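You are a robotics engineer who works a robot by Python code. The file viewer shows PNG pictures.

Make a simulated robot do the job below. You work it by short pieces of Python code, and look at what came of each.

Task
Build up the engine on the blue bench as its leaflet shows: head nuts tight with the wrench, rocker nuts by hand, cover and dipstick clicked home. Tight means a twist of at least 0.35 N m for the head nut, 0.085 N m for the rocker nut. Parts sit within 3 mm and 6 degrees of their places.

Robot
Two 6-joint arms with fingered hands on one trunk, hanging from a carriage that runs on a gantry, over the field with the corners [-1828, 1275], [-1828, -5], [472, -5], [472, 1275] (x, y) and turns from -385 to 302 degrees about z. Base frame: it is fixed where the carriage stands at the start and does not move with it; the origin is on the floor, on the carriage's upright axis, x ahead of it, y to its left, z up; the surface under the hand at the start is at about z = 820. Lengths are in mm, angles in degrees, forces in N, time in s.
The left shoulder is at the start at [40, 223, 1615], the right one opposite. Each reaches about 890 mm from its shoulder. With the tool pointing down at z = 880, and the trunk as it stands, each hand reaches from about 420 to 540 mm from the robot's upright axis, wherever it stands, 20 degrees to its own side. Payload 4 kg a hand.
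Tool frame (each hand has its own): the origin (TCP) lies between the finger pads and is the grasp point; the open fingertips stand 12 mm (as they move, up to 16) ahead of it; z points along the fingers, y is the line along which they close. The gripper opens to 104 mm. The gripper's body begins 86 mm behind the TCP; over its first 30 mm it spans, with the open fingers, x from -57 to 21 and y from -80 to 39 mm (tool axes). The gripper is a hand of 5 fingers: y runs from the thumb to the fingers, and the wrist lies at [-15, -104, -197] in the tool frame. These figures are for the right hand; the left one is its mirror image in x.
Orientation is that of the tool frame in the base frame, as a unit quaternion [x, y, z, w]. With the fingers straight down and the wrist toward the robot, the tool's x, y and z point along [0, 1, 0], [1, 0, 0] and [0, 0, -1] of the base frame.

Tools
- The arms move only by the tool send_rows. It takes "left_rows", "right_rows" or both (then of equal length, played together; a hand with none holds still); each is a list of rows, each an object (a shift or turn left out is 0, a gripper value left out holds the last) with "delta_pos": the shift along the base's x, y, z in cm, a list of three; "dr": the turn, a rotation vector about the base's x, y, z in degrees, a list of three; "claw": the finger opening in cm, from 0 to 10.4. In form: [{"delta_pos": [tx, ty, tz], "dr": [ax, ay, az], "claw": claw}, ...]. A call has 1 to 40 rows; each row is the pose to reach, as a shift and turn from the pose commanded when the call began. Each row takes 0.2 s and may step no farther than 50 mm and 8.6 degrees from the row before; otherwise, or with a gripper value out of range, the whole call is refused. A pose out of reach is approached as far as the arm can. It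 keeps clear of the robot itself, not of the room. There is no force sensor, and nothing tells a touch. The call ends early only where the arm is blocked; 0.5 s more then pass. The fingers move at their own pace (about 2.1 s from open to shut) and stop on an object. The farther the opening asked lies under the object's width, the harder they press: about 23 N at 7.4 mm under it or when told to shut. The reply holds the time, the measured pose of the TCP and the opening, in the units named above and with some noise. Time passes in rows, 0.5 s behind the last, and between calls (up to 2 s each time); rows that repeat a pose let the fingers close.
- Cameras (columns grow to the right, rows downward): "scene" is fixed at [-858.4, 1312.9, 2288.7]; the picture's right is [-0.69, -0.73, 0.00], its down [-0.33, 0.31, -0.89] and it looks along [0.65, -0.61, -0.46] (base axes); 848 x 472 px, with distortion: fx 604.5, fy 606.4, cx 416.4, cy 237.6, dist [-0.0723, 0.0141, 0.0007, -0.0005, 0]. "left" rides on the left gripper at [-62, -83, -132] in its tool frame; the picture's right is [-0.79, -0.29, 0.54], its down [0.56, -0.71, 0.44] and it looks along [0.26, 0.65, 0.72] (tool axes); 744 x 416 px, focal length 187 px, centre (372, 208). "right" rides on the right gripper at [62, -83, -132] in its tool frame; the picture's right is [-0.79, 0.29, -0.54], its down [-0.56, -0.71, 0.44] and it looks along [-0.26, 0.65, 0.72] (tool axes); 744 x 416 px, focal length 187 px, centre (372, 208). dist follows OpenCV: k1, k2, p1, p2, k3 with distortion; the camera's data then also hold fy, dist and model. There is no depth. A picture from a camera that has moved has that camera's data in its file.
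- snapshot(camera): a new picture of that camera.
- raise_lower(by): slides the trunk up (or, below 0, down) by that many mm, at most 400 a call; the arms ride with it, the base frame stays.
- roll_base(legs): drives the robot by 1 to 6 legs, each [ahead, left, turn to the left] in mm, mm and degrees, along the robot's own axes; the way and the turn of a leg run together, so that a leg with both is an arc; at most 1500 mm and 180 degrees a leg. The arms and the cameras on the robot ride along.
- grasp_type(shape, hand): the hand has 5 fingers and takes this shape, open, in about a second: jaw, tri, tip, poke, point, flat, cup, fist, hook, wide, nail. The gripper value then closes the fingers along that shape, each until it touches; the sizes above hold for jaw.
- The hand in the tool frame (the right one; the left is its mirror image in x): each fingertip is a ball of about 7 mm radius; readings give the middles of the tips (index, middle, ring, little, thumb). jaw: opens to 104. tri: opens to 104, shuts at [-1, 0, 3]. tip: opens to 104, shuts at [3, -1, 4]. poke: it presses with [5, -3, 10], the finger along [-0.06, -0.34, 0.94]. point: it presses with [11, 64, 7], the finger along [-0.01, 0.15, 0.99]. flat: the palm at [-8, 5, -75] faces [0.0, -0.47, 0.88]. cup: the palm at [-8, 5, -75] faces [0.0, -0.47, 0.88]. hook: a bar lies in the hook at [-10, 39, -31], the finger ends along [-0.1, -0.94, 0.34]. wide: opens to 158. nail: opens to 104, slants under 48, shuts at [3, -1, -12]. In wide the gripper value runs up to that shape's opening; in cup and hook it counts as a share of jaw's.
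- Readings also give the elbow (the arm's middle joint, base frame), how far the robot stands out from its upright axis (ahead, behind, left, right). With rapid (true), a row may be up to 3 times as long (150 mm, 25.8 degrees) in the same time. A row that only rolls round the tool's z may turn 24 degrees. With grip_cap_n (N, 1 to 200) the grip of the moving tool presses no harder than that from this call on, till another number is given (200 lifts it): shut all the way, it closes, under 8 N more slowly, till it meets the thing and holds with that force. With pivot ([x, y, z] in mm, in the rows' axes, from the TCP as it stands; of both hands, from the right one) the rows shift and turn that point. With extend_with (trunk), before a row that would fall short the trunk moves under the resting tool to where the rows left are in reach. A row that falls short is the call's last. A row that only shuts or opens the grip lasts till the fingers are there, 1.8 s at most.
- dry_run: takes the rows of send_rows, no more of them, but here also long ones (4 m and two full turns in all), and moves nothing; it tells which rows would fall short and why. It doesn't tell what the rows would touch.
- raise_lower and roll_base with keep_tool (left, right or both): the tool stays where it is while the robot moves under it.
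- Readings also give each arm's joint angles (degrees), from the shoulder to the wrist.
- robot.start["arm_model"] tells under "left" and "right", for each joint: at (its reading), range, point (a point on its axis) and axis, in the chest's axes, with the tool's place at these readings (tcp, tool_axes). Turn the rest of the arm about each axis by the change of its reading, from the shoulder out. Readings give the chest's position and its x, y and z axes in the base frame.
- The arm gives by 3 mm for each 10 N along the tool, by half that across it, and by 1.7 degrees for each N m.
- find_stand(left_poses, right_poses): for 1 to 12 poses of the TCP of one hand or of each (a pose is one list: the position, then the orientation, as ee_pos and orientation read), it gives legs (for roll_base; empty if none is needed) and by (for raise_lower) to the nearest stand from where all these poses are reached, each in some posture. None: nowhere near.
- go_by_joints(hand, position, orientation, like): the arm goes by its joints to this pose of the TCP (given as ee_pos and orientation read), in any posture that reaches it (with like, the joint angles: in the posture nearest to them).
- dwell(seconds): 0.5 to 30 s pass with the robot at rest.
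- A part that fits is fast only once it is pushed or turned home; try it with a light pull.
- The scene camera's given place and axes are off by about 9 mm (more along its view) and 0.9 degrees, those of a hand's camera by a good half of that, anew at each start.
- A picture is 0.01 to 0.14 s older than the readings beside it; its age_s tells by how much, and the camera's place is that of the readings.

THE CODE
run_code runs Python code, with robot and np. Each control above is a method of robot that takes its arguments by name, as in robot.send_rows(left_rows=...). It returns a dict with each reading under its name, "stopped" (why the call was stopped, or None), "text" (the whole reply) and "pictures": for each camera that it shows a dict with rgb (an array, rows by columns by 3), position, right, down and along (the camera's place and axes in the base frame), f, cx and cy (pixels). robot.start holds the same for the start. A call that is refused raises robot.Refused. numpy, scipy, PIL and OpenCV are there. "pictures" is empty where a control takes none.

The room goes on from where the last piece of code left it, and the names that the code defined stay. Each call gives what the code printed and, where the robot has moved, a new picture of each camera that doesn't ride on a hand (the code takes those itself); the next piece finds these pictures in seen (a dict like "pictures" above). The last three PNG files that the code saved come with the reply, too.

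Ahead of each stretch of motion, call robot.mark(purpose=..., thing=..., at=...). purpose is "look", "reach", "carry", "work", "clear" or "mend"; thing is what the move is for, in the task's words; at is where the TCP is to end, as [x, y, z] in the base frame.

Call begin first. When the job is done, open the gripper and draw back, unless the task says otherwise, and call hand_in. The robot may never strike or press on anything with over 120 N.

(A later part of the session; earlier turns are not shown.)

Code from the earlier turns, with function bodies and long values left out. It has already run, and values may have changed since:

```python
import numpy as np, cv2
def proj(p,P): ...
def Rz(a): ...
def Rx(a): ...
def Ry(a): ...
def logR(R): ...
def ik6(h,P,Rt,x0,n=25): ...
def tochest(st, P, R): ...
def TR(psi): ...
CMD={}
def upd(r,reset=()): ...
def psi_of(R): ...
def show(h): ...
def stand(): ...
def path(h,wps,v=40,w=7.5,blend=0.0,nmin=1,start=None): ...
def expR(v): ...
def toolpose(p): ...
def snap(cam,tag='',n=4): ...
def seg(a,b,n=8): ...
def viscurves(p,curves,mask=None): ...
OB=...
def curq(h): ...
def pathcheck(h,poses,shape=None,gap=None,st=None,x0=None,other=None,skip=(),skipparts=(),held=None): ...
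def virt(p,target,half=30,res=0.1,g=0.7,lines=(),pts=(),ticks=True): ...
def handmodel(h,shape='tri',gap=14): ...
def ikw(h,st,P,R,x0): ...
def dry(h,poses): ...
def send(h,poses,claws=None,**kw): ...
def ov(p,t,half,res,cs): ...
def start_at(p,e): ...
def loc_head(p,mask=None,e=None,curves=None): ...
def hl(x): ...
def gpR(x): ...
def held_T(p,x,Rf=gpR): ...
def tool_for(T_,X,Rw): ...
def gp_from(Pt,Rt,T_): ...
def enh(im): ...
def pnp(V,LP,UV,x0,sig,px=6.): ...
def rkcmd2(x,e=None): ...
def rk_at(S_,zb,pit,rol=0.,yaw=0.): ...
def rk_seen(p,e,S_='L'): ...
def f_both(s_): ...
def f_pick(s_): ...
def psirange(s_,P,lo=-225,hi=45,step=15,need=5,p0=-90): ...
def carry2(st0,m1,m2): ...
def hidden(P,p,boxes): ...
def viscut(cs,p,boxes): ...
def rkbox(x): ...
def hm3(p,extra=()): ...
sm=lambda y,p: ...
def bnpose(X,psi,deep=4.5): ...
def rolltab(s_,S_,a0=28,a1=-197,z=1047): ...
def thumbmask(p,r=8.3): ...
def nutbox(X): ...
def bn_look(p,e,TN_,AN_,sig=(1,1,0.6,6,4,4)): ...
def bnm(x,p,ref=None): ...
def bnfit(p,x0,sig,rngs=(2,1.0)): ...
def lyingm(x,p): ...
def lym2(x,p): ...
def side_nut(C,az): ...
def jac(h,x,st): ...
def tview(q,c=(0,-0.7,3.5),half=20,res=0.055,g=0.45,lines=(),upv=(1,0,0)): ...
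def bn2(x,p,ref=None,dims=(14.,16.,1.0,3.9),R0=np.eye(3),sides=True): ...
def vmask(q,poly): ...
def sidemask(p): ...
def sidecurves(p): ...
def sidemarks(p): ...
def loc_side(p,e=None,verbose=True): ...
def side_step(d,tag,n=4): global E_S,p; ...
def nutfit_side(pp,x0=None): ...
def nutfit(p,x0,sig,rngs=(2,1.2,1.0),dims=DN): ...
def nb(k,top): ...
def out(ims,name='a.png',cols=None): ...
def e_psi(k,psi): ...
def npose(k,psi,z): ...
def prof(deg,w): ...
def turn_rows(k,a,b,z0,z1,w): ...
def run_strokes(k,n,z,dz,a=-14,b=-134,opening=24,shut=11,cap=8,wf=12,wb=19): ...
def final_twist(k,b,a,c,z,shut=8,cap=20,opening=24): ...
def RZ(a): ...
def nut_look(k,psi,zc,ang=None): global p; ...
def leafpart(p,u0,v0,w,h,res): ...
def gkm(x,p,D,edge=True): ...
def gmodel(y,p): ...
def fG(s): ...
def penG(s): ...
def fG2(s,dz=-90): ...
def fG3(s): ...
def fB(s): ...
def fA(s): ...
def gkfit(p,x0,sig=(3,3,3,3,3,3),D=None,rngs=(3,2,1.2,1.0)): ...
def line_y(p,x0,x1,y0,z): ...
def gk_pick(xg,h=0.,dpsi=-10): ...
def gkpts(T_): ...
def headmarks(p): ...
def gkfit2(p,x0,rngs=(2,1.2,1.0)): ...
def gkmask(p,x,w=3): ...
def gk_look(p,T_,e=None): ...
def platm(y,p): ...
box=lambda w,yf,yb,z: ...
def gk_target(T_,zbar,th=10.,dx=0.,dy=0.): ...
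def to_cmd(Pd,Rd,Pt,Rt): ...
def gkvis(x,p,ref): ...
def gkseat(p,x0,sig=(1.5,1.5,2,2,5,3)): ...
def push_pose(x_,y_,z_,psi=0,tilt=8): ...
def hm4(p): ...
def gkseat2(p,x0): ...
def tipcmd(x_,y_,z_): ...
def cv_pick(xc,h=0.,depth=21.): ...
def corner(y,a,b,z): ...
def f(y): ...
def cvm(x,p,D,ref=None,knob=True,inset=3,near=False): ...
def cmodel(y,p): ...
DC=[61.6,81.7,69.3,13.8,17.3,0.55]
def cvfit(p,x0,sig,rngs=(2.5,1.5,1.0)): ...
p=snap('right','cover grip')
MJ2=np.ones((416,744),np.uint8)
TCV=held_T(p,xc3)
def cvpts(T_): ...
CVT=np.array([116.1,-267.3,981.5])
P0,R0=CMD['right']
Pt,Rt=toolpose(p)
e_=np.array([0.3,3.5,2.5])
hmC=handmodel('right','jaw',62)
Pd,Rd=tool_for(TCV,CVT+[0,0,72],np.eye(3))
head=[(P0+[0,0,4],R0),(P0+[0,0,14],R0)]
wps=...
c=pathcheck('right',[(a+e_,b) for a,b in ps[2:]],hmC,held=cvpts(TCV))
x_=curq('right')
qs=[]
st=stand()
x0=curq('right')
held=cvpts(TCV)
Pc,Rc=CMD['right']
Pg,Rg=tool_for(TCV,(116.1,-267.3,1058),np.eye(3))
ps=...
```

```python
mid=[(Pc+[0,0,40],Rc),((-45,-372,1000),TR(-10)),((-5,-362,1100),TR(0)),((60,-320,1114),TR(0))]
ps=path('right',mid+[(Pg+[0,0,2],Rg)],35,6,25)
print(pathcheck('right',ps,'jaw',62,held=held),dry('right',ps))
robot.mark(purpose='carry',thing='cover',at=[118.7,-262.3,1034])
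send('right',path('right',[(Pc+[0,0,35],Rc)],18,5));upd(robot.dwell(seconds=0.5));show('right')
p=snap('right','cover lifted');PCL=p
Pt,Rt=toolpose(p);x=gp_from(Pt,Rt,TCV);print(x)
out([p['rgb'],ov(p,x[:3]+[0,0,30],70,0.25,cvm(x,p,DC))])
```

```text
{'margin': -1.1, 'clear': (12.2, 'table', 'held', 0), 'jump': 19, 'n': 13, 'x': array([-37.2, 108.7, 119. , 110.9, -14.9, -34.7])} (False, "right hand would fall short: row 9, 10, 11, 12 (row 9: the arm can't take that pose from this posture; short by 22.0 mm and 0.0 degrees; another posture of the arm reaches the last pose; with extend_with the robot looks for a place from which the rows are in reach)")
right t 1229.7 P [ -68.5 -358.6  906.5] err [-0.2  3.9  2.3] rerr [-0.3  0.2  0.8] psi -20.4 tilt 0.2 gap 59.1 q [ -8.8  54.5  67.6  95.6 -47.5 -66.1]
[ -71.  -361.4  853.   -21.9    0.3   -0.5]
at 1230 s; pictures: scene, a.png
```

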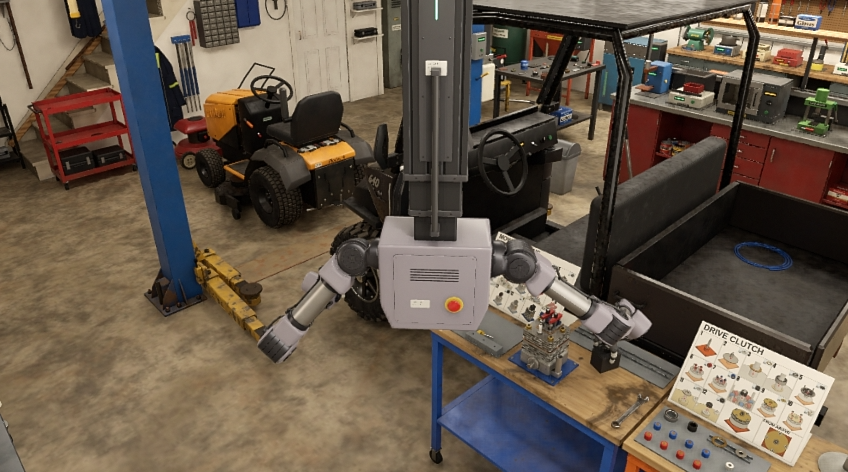

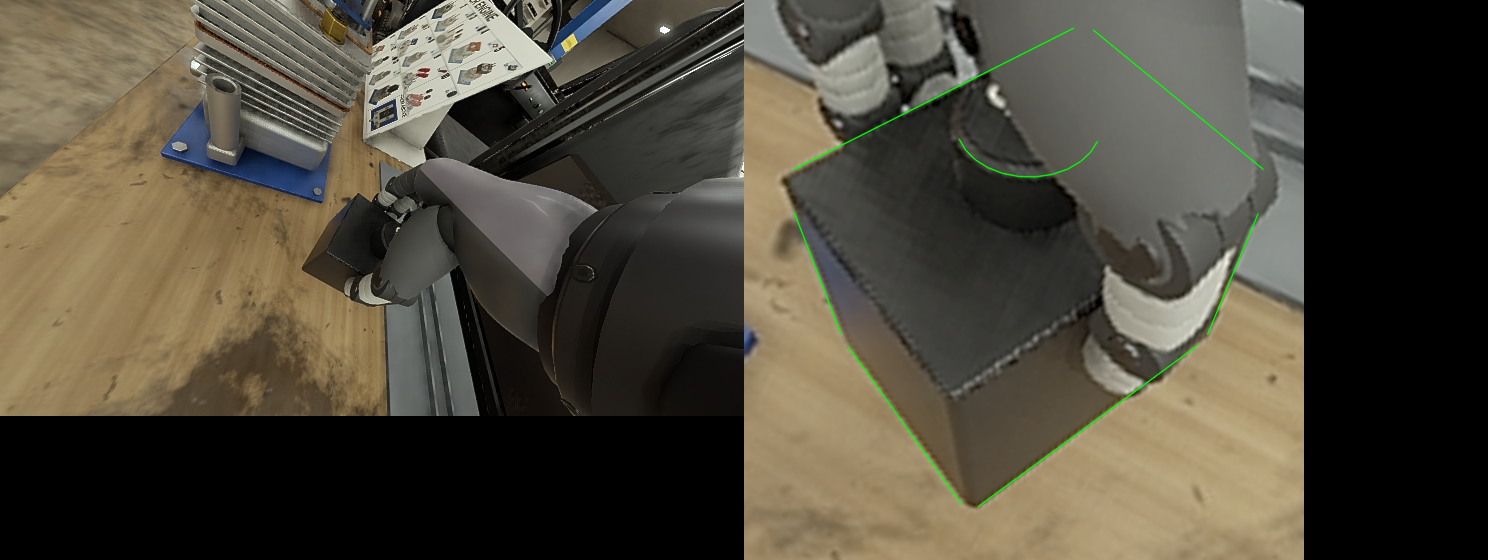

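```python
x=cvfit(p,x,[1,1,1,1,1,1]);print(x,held_T(p,x)[0],TCV[0])
res=[]
Pg,Rg=tool_for(TCV,(116.1,-267.3,1053),np.eye(3))
for ya in(-365,-380,-395):
  for ps_ in (0,5,10):
    for yb in(-320,-340):
        mid=[((-45,ya-5,1000),TR(-10+ps_/2)),((0,ya,1098),TR(ps_)),((75,yb,1107),TR(ps_/2+1))]
        ps=path('right',mid+[(Pg,Rg)],35,6,25)
        c=pathcheck('right',ps,'jaw',62,held=held);print(ya,ps_,yb,c,dry('right',ps)[0])
```

```text
fit [ -71.13 -362.07  852.71  -21.65   -0.29   -0.46] sd [0.09 0.09 0.24 0.13 0.13 0.2 ] med [0.1]
[ -71.1 -362.1  852.7  -21.7   -0.3   -0.5] [-5.4 -2.1 52.7] [-4.7 -2.2 52.4]
-365 0 -320 {'margin': 24.9, 'clear': (9.3, 'bnL', 'held', 10), 'jump': 8, 'n': 12, 'x': array([-15.3,  72.9, 119.1,  83.3, -51.2, -27. ])} True
-365 0 -340 {'margin': 24.9, 'clear': (9.3, 'bnL', 'held', 10), 'jump': 10, 'n': 12, 'x': array([-15.3,  72.9, 119.1,  83.3, -51.2, -27. ])} True
-365 5 -320 {'margin': 24.9, 'clear': (9.3, 'bnL', 'held', 10), 'jump': 9, 'n': 12, 'x': array([-15.3,  72.9, 119.1,  83.3, -51.2, -27. ])} True
-365 5 -340 {'margin': 24.9, 'clear': (9.3, 'bnL', 'held', 10), 'jump': 8, 'n': 12, 'x': array([-15.3,  72.9, 119.1,  83.3, -51.2, -27. ])} True
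-365 10 -320 {'margin': 24.9, 'clear': (9.3, 'bnL', 'held', 10), 'jump': 10, 'n': 12, 'x': array([-15.3,  72.9, 119.1,  83.3, -51.2, -27. ])} True
-365 10 -340 {'margin': 24.9, 'clear': (9.3, 'bnL', 'held', 10), 'jump': 9, 'n': 12, 'x': array([-15.3,  72.9, 119.1,  83.3, -51.2, -27. ])} True
-380 0 -320 {'margin': 24.9, 'clear': (9.3, 'bnL', 'held', 10), 'jump': 8, 'n': 12, 'x': array([-15.3,  72.9, 119.1,  83.3, -51.2, -27. ])} True
-380 0 -340 {'margin': 24.9, 'clear': (9.3, 'bnL', 'held', 10), 'jump': 7, 'n': 12, 'x': array([-15.3,  72.9, 119.1,  83.3, -51.2, -27. ])} True
-380 5 -320 {'margin': 24.9, 'clear': (9.3, 'bnL', 'held', 10), 'jump': 9, 'n': 12, 'x': array([-15.3,  72.9, 119.1,  83.3, -51.2, -27. ])} True
-380 5 -340 {'margin': 24.9, 'clear': (9.3, 'bnL', 'held', 10), 'jump': 8, 'n': 12, 'x': array([-15.3,  72.9, 119.1,  83.3, -51.2, -27. ])} True
-380 10 -320 {'margin': 24.9, 'clear': (9.3, 'bnL', 'held', 10), 'jump': 10, 'n': 12, 'x': array([-15.3,  72.9, 119.1,  83.3, -51.2, -27. ])} True
-380 10 -340 {'margin': 24.9, 'clear': (9.3, 'bnL', 'held', 10), 'jump': 9, 'n': 12, 'x': array([-15.3,  72.9, 119.1,  83.3, -51.2, -27. ])} True
-395 0 -320 {'margin': 24.9, 'clear': (9.3, 'bnL', 'held', 11), 'jump': 8, 'n': 13, 'x': array([-15.3,  72.9, 119.1,  83.3, -51.2, -27. ])} True
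-395 0 -340 {'margin': 24.9, 'clear': (9.3, 'bnL', 'held', 11), 'jump': 7, 'n': 13, 'x': array([-15.3,  72.9, 119.1,  83.3, -51.2, -27. ])} True
-395 5 -320 {'margin': 24.9, 'clear': (9.3, 'bnL', 'held', 11), 'jump': 8, 'n': 13, 'x': array([-15.3,  72.9, 119.1,  83.3, -51.2, -27. ])} True
-395 5 -340 {'margin': 24.9, 'clear': (9.3, 'bnL', 'held', 11), 'jump': 8, 'n': 13, 'x': array([-15.3,  72.9, 119.1,  83.3, -51.2, -27. ])} True
-395 10 -320 {'margin': 24.9, 'clear': (9.3, 'bnL', 'held', 11), 'jump': 9, 'n': 13, 'x': array([-15.3,  72.9, 119.1,  83.3, -51.2, -27. ])} True
-395 10 -340 {'margin': 24.9, 'clear': (9.3, 'bnL', 'held', 11), 'jump': 8, 'n': 13, 'x': array([-15.3,  72.9, 119.1,  83.3, -51.2, -27. ])} True
at 1230 s; pictures: scene
```

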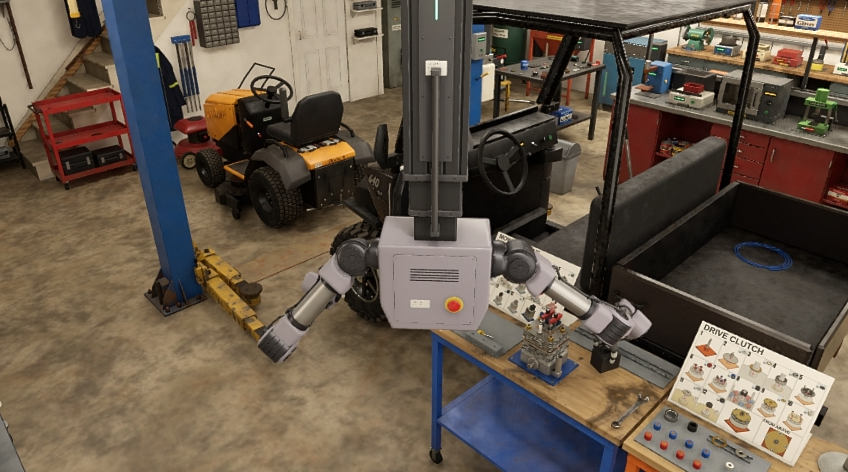

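```python
TCV=held_T(p,x)
Pg,Rg=tool_for(TCV,(116.1,-267.3,1054),np.eye(3));print(Pg,psi_of(Rg))
ec=np.array([0.2,3.0,1.5])
mid=[((-45,-372,1000),TR(-9)),((0,-367,1100),TR(2)),((75,-325,1108),TR(2))]
ps=path('right',mid+[(Pg-ec,Rz(-0.5)@Rg)],32,6,25)
print(pathcheck('right',ps,'jaw',62,held=cvpts(TCV)))
send('right',ps);upd(robot.dwell(seconds=0.6));show('right')
p=snap('right','cover hover');PCV1=p
Pt,Rt=toolpose(p);x=gp_from(Pt,Rt,TCV);print(x,Pt-CMD['right'][0])
out([p['rgb'],ov(p,np.array([116,-262,1030.]),95,0.25,cvm(x,p,DC)+hm4(p))])
```

```text
[ 118.6 -262.1 1106.7] 1.2910269924841897
{'margin': 25.6, 'clear': (9.0, 'bnL', 'held', 11), 'jump': 7, 'n': 13, 'x': array([-14.5,  72.2, 118.4,  83.6, -52.1, -26.9])}
right t 1233.5 P [ 117.4 -261.4 1107.3] err [-1.   3.7  2.1] rerr [-0.4 -0.3  1. ] psi 1.8 tilt 0.3 gap 59.2 q [-15.8  74.3 119.1  84.8 -49.8 -27.5]
[ 117.6 -269.  1055.2    0.3   -0.5   -0.3] [1.5 1.8 2.6]
at 1233 s; pictures: scene, a.png
```

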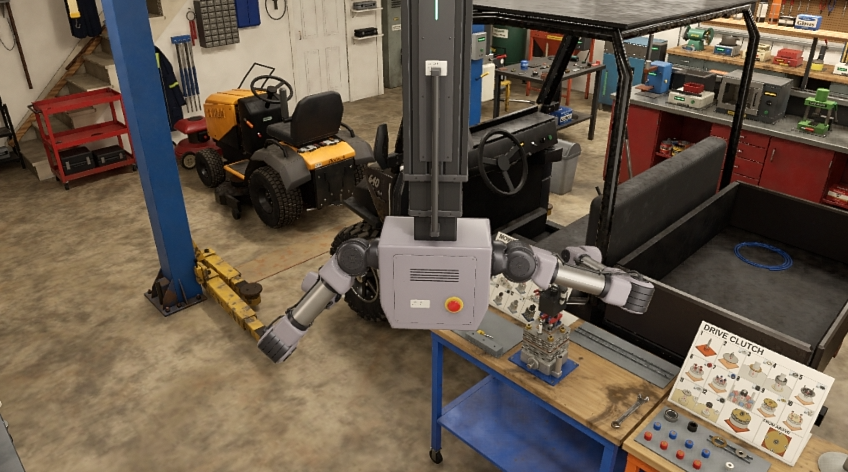

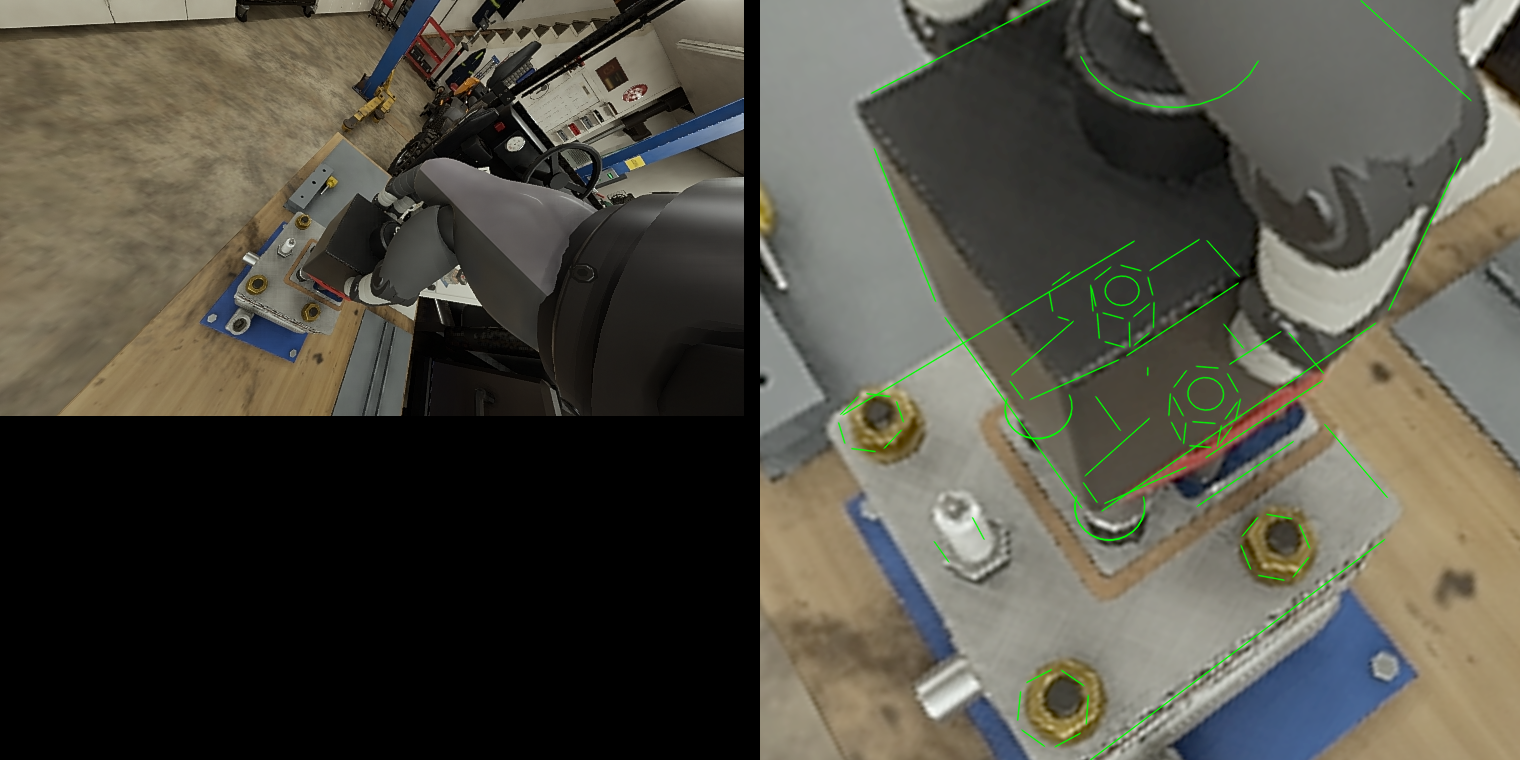

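```python
print(MJ2.dtype,MJ2.shape,MJ2.mean())
out([ (PCV1['rgb']*np.where(MJ2[...,None]>0,0.4,1)).astype(np.uint8)])
```

```text
uint8 (416, 744) 0.7550080128205128
at 1233 s; pictures: a.png
```

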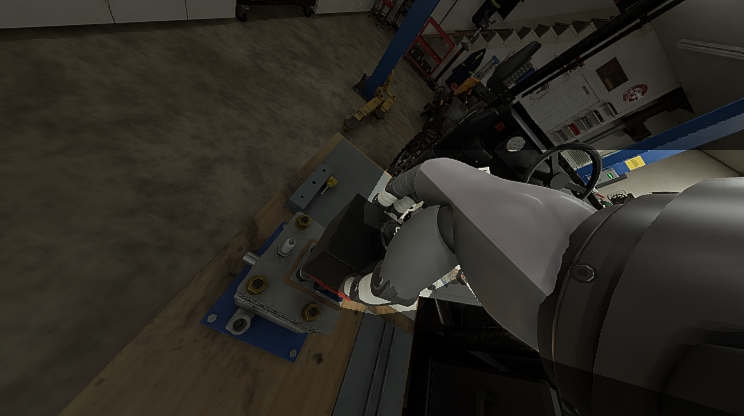

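```python
def cvmask(p,x,grow=2):
    c=np.array([[a*31.5,b*41.5,z] for a in(1,-1) for b in(1,-1) for z in(0,70)]);uv=proj(p,x[:3]+c@gpR(x).T)
    m=np.zeros((416,744),np.uint8);cv2.fillConvexPoly(m,cv2.convexHull(np.round(uv).astype(np.int32)),1);m=cv2.dilate(m,np.ones((2*grow+1,)*2,np.uint8))
    return ((MJ2>0)&(m==0)).astype(np.uint8)
p=PCV1;m=cvmask(p,x)
for e in ([0.2,3.5,2.0],[0,2.5,2.0],[1,3.5,2.]):
    Pt,Rt=loc_head(p,m,e,hm4(p))
p['mask']=MJ2;x=cvfit(p,gp_from(Pt,Rt,TCV),[1,1,1,1,1,1]);print(held_T(p,x)[0],TCV[0])
out([ov(p,np.array([116,-250,990.]),75,0.16,cvm(x,p,DC)+viscurves(p,hm4(p),m))])
```

```text
fit [ 0.14  0.21  0.35 -0.03 -0.01  0.01] sd [0.4  0.41 0.37 0.09 0.09 0.07] n 118 / 165 med 0.26
tool by camera [ 118.9 -260.2 1108.8] minus reading [1.5 1.2 1.5] minus cmd [0.5 4.9 3.6]
fit [-0.31  0.02  0.84  0.02  0.03 -0.04] sd [0.39 0.41 0.36 0.09 0.08 0.06] n 138 / 165 med 0.27
tool by camera [ 117.6 -260.6 1109.4] minus reading [0.2 0.8 2.1] minus cmd [-0.8  4.5  4.2]
fit [-0.11  0.06  0.54  0.02  0.03  0.01] sd [0.39 0.41 0.37 0.09 0.08 0.06] n 135 / 165 med 0.24
tool by camera [ 117.7 -260.8 1109.3] minus reading [0.3 0.6 2. ] minus cmd [-0.7  4.3  4.1]
fit [ 115.56 -266.97 1056.23   -0.51   -1.18   -0.35] sd [0.2  0.1  0.54 0.21 0.21 0.37] med [0.09]
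[-6.2 -2.  53.1] [-5.4 -2.1 52.7]
at 1233 s; pictures: a.png
```

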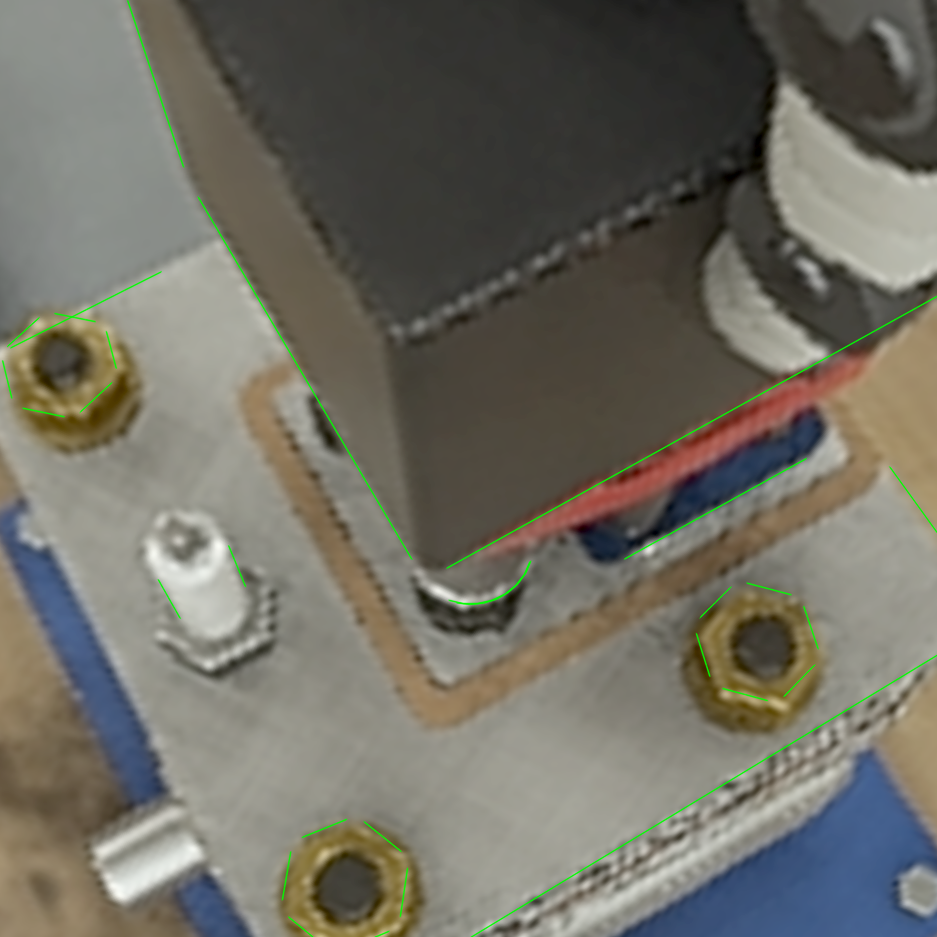

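```python
T2=held_T(p,x);print(np.degrees(logR(T2[1]@TCV[1].T)))
for k in('rockR','rockL','noseR','noseL','guide','plat','valveR','rodR'): print(k,OB[k])
TCV=((T2[0]+TCV[0])/2,expR(np.degrees(logR(T2[1]@TCV[1].T))/2)@TCV[1])
Pd,Rd=tool_for(TCV,(116.1,-267.3,998),np.eye(3));Pt,Rt=toolpose(p)
g=to_cmd(Pd,Rd,Pt,Rt);print(g[0]-CMD['right'][0],np.degrees(logR(g[1]@CMD['right'][1].T)))
out([ov(p,np.array([95,-240,1060.]),50,0.125,cvm(x,p,DC)),ov(p,np.array([95,-240,1060.]),50,0.125,cvm(gp_from(Pt,Rt,TCV),p,DC))])
```

```text
[-0.1 -1.   0.3]
rockR ('b', array([  99.1, -279.6, 1022.5]), array([ 8.5, 22. ,  5.5]), array([[1., 0., 0.],
       [0., 1., 0.],
       [0., 0., 1.]]))
rockL ('b', array([ 133.1, -279.6, 1022.5]), array([ 8.5, 22. ,  5.5]), array([[1., 0., 0.],
       [0., 1., 0.],
       [0., 0., 1.]]))
noseR ('b', array([  99.1, -246.6, 1022.5]), array([ 6.5, 11. ,  5.5]), array([[1., 0., 0.],
       [0., 1., 0.],
       [0., 0., 1.]]))
noseL ('b', array([ 133.1, -246.6, 1022.5]), array([ 6.5, 11. ,  5.5]), array([[1., 0., 0.],
       [0., 1., 0.],
       [0., 0., 1.]]))
guide ('b', array([ 116.3, -280.7,  992.2]), array([26. , 22. ,  1.5]), array([[1., 0., 0.],
       [0., 1., 0.],
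       [0., 0., 1.]]))
plat ('b', array([ 116.1, -266.4,  982.7]), array([28. , 37.5,  3. ]), array([[1., 0., 0.],
       [0., 1., 0.],
       [0., 0., 1.]]))
valveR ('c', array([  99.1, -240.7,  998.7]), array([ 9., 13.]), None)
rodR ('c', array([  99. , -294.5, 1005. ]), array([ 4. , 12.5]), None)
[  0.8  -1.4 -58.4] [0.7 0.3 0.4]
at 1233 s; pictures: a.png
```

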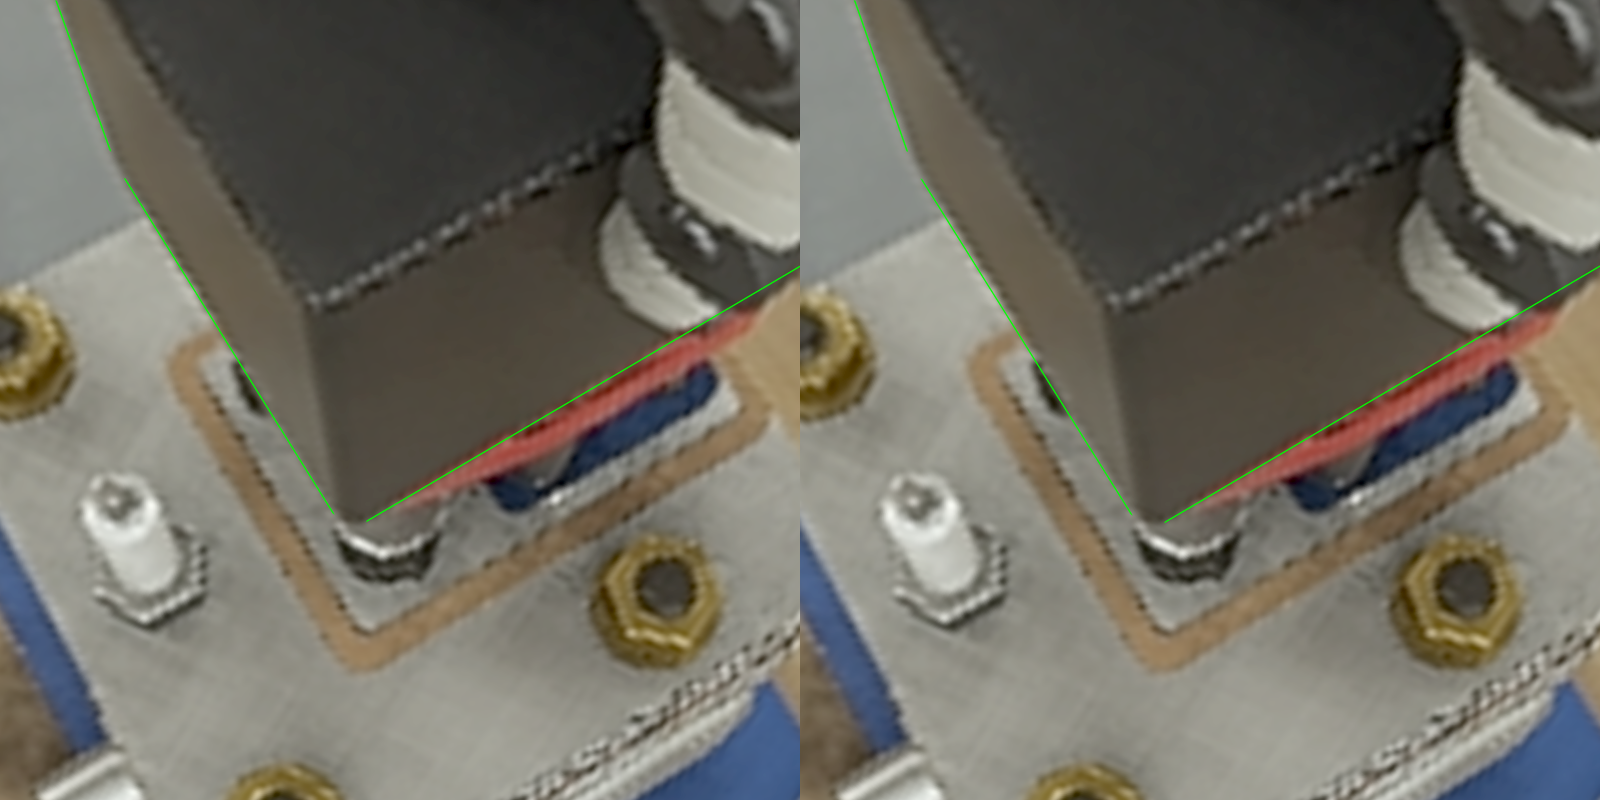

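```python
P0,R0=CMD['right']
ps=path('right',[(np.r_[g[0][:2],P0[2]-8],g[1]),g],12,3,4)
send('right',ps);upd(robot.dwell(seconds=0.6));show('right')
p=snap('right','cover low');PCV2=p
start_at(p,np.array([-0.7,4.3,4.1]));x=gp_from(*toolpose(p),TCV);m=cvmask(p,x)
Pt,Rt=loc_head(p,m,None,hm4(p))
p['mask']=MJ2;x=cvfit(p,gp_from(Pt,Rt,TCV),[1,1,1,1,1,1]);print(held_T(p,x)[0],TCV[0])
out([ov(p,np.array([110,-255,990.]),75,0.16,cvm(x,p,DC)+viscurves(p,hm4(p),m)),p['rgb']])
```

```text
right t 1236.0 P [ 119.4 -260.2 1048.1] err [0.2 6.3 1.3] rerr [-0.4 -0.   0.5] psi 1.6 tilt 1.1 gap 58.4 q [ -9.9  55.8 112.4  74.9 -62.5 -34.8]
fit [ 0.08  0.11 -0.37  0.01 -0.01 -0.08] sd [0.31 0.33 0.29 0.09 0.09 0.06] n 108 / 134 med 0.24
tool by camera [ 120.1 -260.3 1048.5] minus reading [ 0.7 -0.1  0.4] minus cmd [0.9 6.2 1.7]
fit [ 117.12 -266.45  995.51   -0.06   -1.18    0.71] sd [0.17 0.1  0.53 0.19 0.18 0.35] med [0.1]
[-6.5 -2.3 53. ] [-5.8 -2.  52.9]
at 1236 s; pictures: scene, a.png
```

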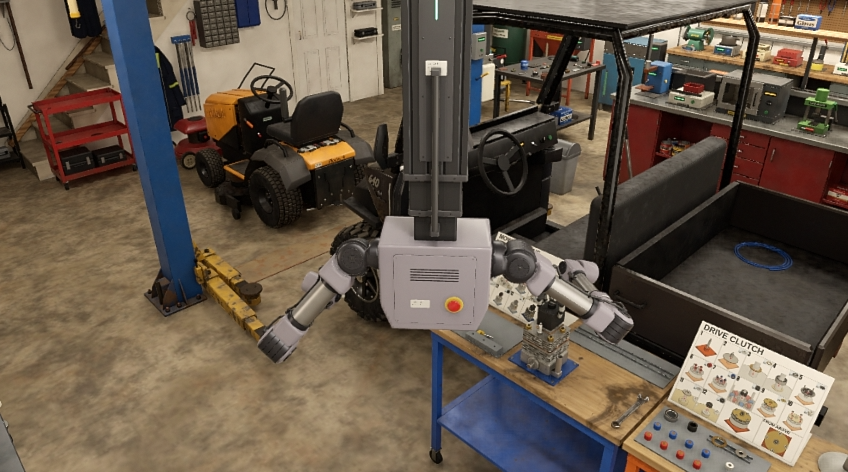

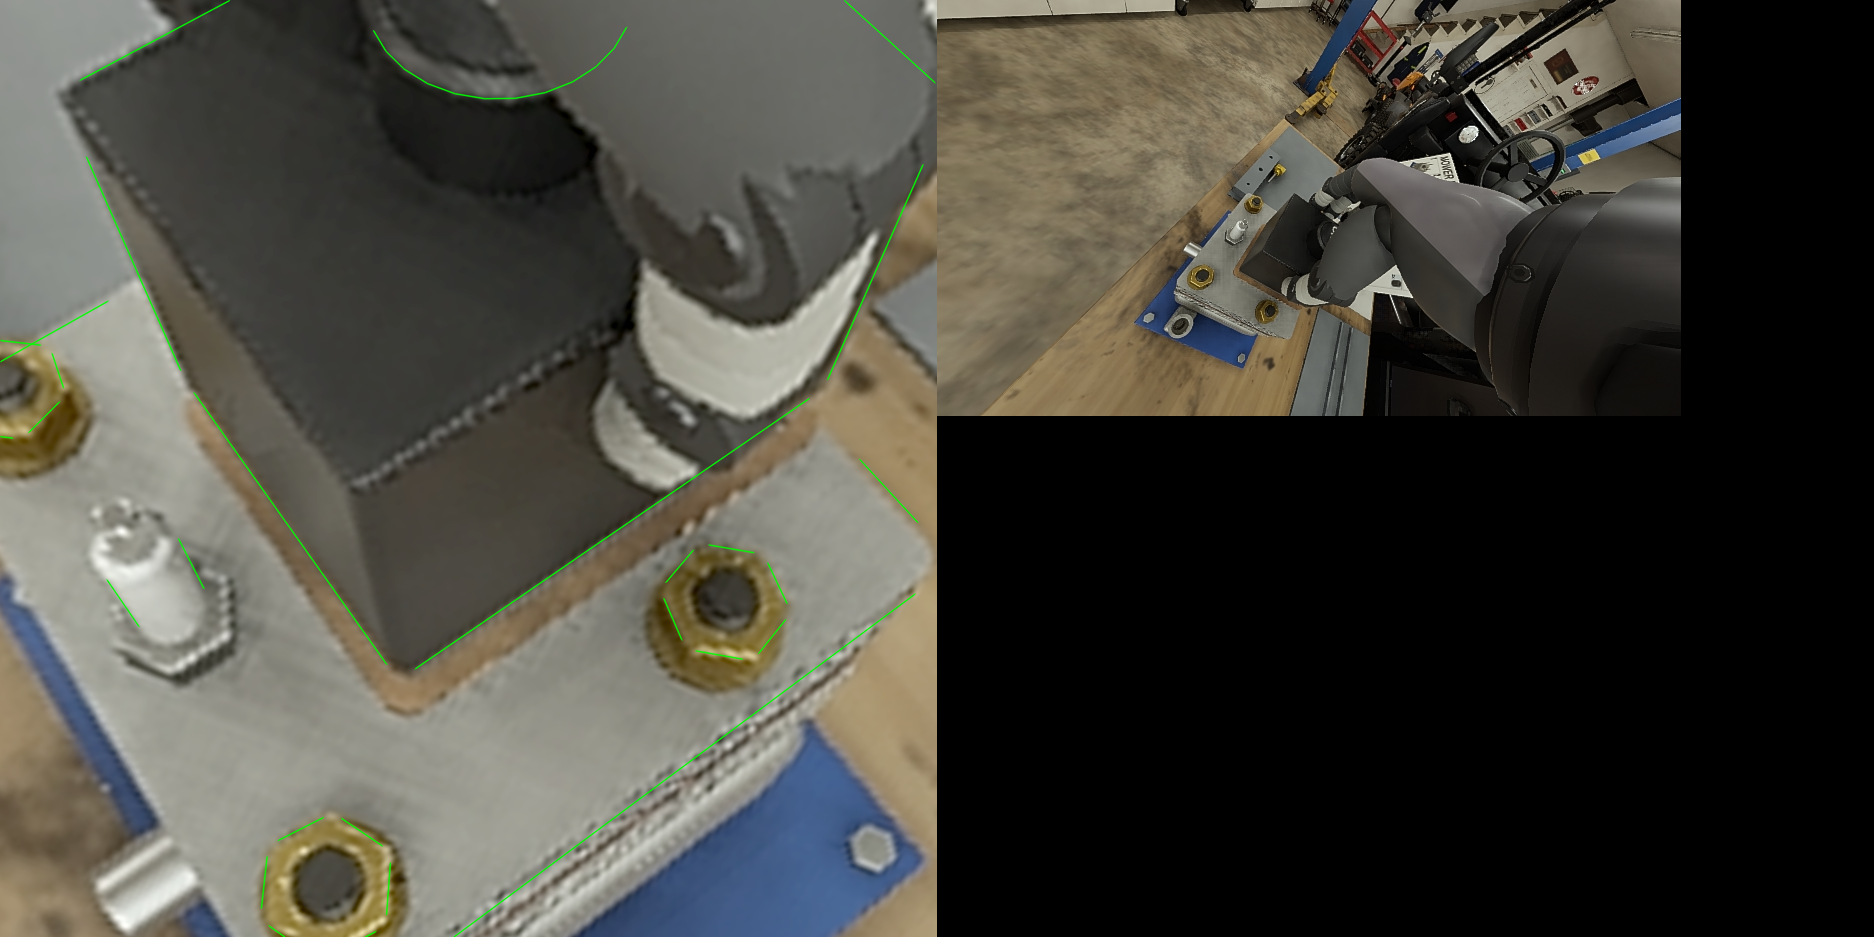

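```python
def rect(c,w,l,z): return np.array([[c[0]+a*w/2,c[1]+b*l/2,z] for a,b in((1,1),(1,-1),(-1,-1),(-1,1),(1,1))])
ims=[]
for p in(PCV1,PCV2):
    L=[(rect((116.7,-266.8),68.4,88.4,981.4),(0,255,0)),(rect((116.1,-267.3),57,77,985.8),(0,255,255))]
    ims+= [virt(p,(92,-245,985),32,0.08,lines=L),virt(p,(92,-245,985),32,0.08)]
out(ims,cols=2)
```

```text
at 1236 s; pictures: a.png
```

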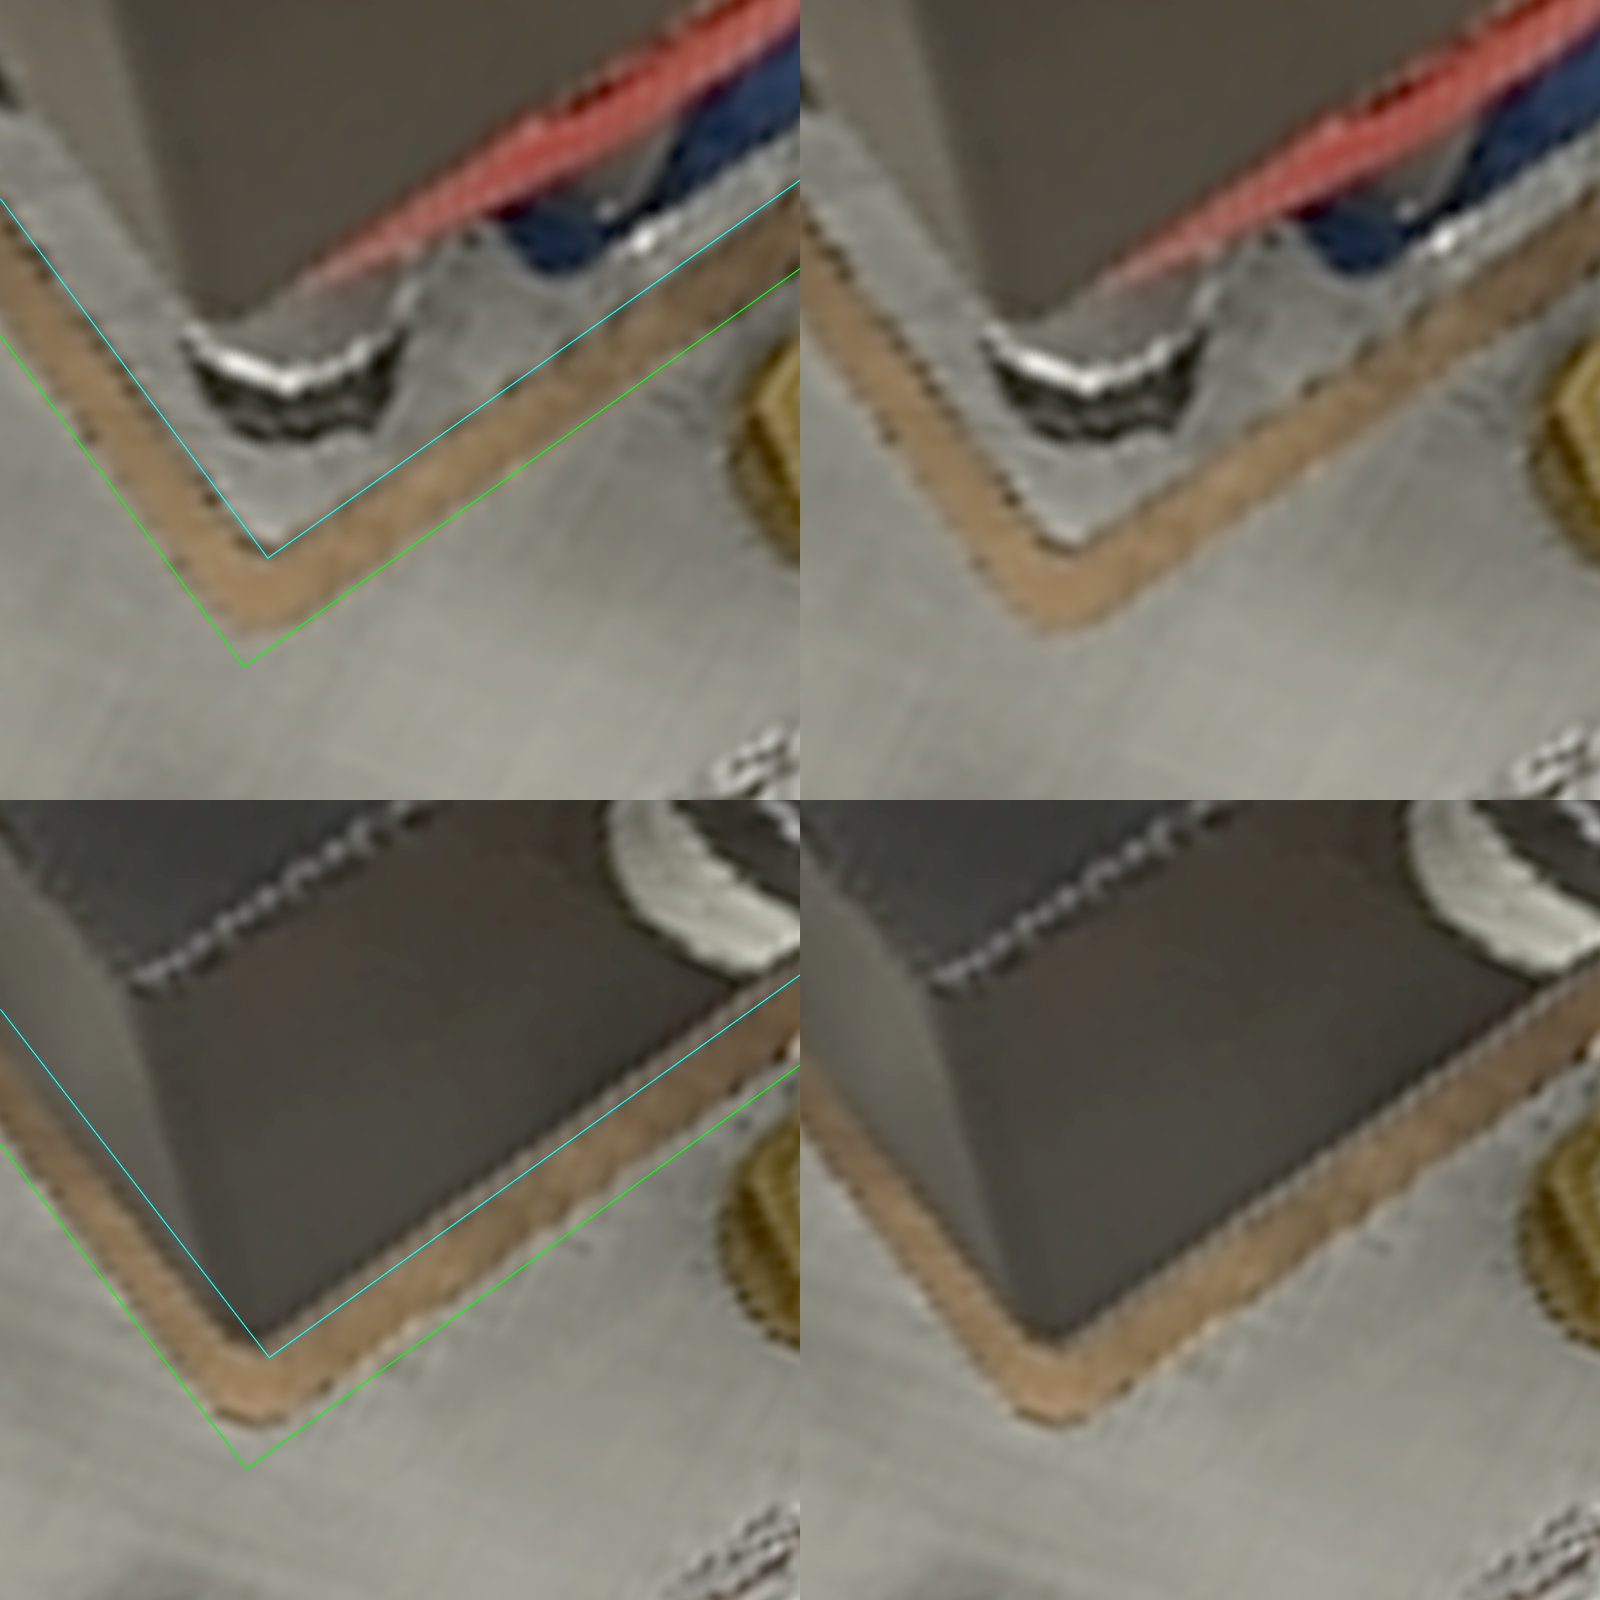

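```python
p=PCV2;Pt,Rt=toolpose(p);TCV=held_T(p,x)
Pd,Rd=tool_for(TCV,(116.0,-267.7,989.3),Rx(-0.2)@Ry(0.15))
g=to_cmd(Pd,Rd,Pt,Rt);print(g[0]-CMD['right'][0],np.degrees(logR(g[1]@CMD['right'][1].T)))
e0=Pt-CMD['right'][0]
send('right',path('right',[g],5,1.5,nmin=3));upd(robot.dwell(seconds=0.6));show('right')
def cvlook(tag,e):
    p=snap('right',tag);start_at(p,np.array(e,float));x=gp_from(*toolpose(p),TCV);m=cvmask(p,x)
    gs=[(seg((116.7-34.2,-266.8-38,981.4),(116.7-34.2,-266.8+39,981.4),24),0),(seg((116.7-29,-266.8+43.8,981.4),(116.7+29,-266.8+43.8,981.4),20),0)]
    Pt,Rt=loc_head(p,m,None,hm4(p)+gs);p['mask']=MJ2;x=cvfit(p,gp_from(Pt,Rt,TCV),[1,1,1,1,1,1]);print('in hand',held_T(p,x)[0],TCV[0],np.degrees(logR(held_T(p,x)[1]@TCV[1].T)))
    out([ov(p,np.array([100,-250,990.]),55,0.125,cvm(x,p,DC)+viscurves(p,hm4(p)+gs,m)),virt(p,(100,-250,990.),55,0.125)]);return p,x
PCV3,x=cvlook('cover low 2',e0)
```

```text
[-1.6 -2.1 -6.1] [ 1.  -0.6  0.1]
right t 1237.7 P [ 116.1 -264.7 1043.3] err [-1.5  4.   2.5] rerr [-0.4  0.1  0.6] psi 1.8 tilt 1.6 gap 58.5 q [ -9.4  55.3 110.4  76.7 -62.7 -36.7]
fit [ 0.03  0.05  0.16  0.    0.02 -0.01] sd [0.3  0.32 0.28 0.09 0.09 0.06] n 121 / 160 med 0.21
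tool by camera [ 117.7 -262.3 1043.7] minus reading [1.6 2.4 0.4] minus cmd [0.1 6.3 2.9]
fit [ 115.15 -268.01  990.43   -0.02   -0.52    0.18] sd [0.17 0.09 0.54 0.18 0.18 0.33] med [0.09]
in hand [-7.1 -2.3 53.1] [-6.5 -2.3 53. ] [-0.  -0.5 -0.1]
at 1238 s; pictures: scene, a.png
```

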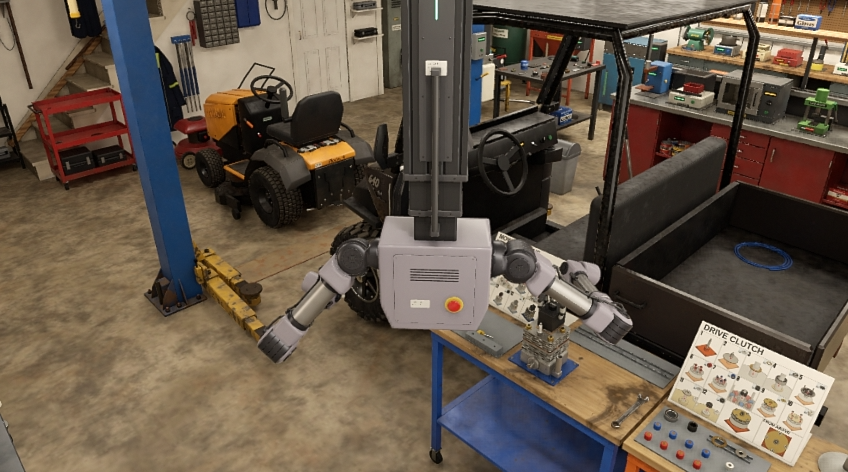

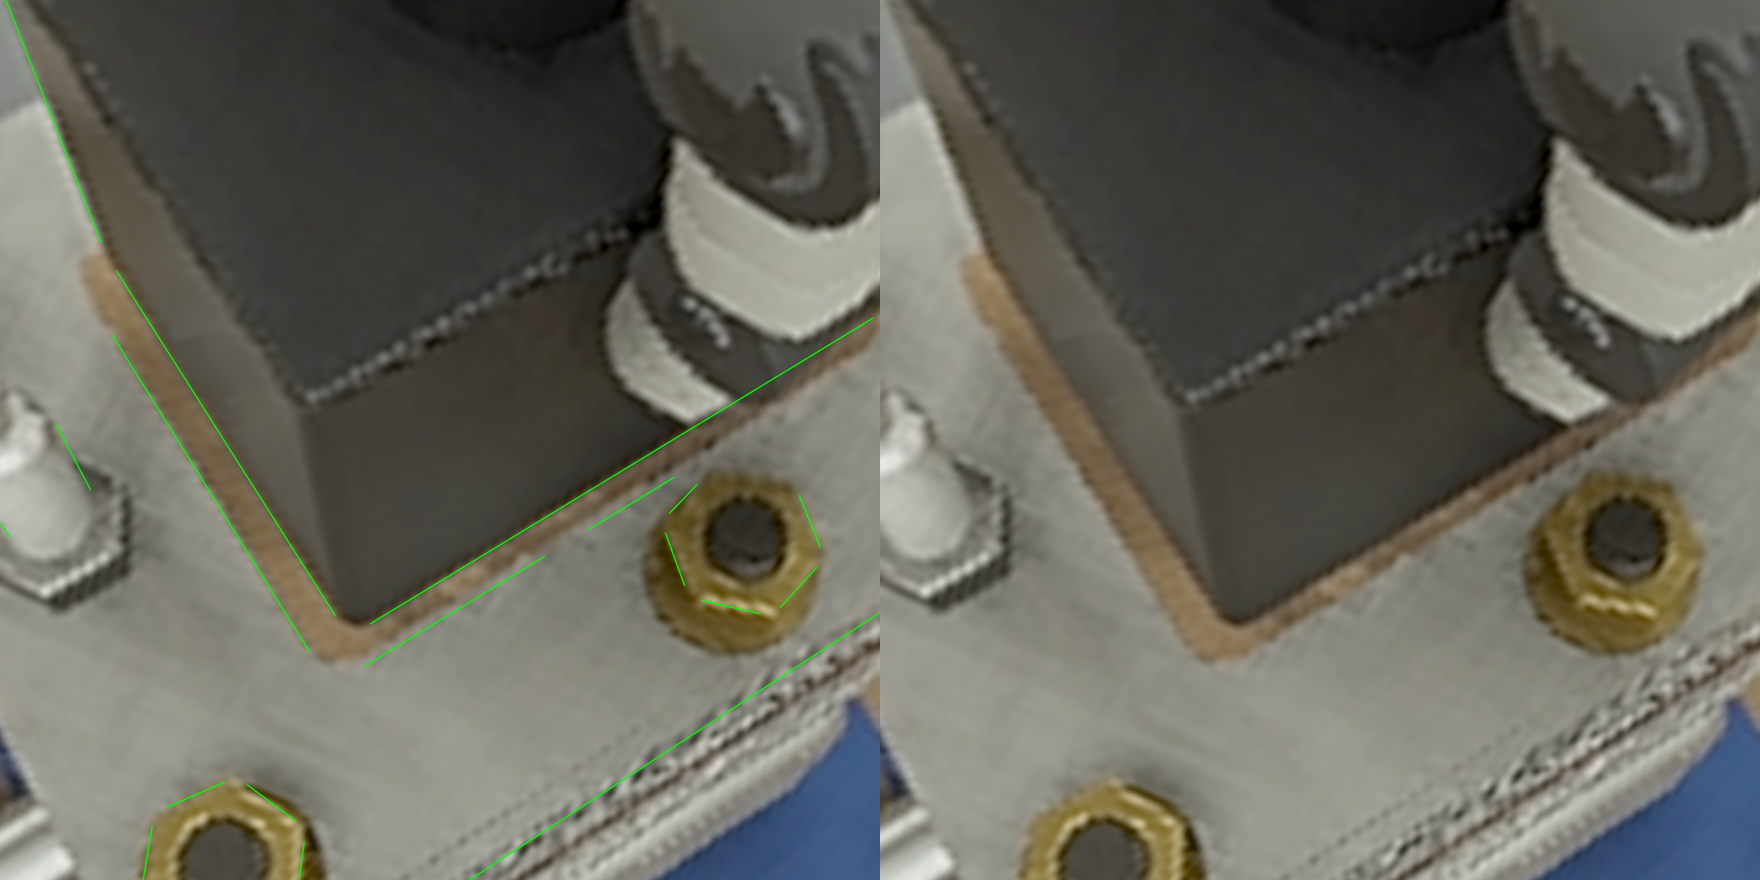

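```python
p=PCV3;Pt,Rt=toolpose(p);TCV=held_T(p,x);e0=Pt-CMD['right'][0]
P0,R0=CMD['right'];d=np.array([0.9,0.6,0])
ps=[(P0+d+[0,0,-1.5],R0),(P0+d+[0,0,-4],R0),(P0+d+[0,0,-6.5],R0),(P0+d+[0,0,-9],R0),(P0+d+[0,0,-10],R0)]
send('right',ps);upd(robot.dwell(seconds=0.5));show('right')
PCV4,x=cvlook('cover down',e0+[0,0,1])
```

```text
right t 1239.7 P [ 118.9 -262.8 1035. ] err [0.4 5.3 4.2] rerr [-0.3  0.1  0.6] psi 1.8 tilt 1.7 gap 58.9 q [ -8.9  53.3 109.5  75.4 -63.6 -37.8]
fit [ 0.1  -0.   -0.3  -0.01  0.01 -0.05] sd [0.28 0.31 0.27 0.09 0.09 0.06] n 102 / 124 med 0.2
tool by camera [ 119.4 -261.4 1034.4] minus reading [ 0.5  1.4 -0.6] minus cmd [0.9 6.6 3.6]
fit [ 116.7  -266.    981.4    -0.09    0.21    0.02] sd [0.17 0.09 0.54 0.18 0.18 0.34] med [0.1]
in hand [-6.  -2.5 52.8] [-7.1 -2.3 53.1] [-0.2  0.7  0.3]
at 1240 s; pictures: scene, a.png
```

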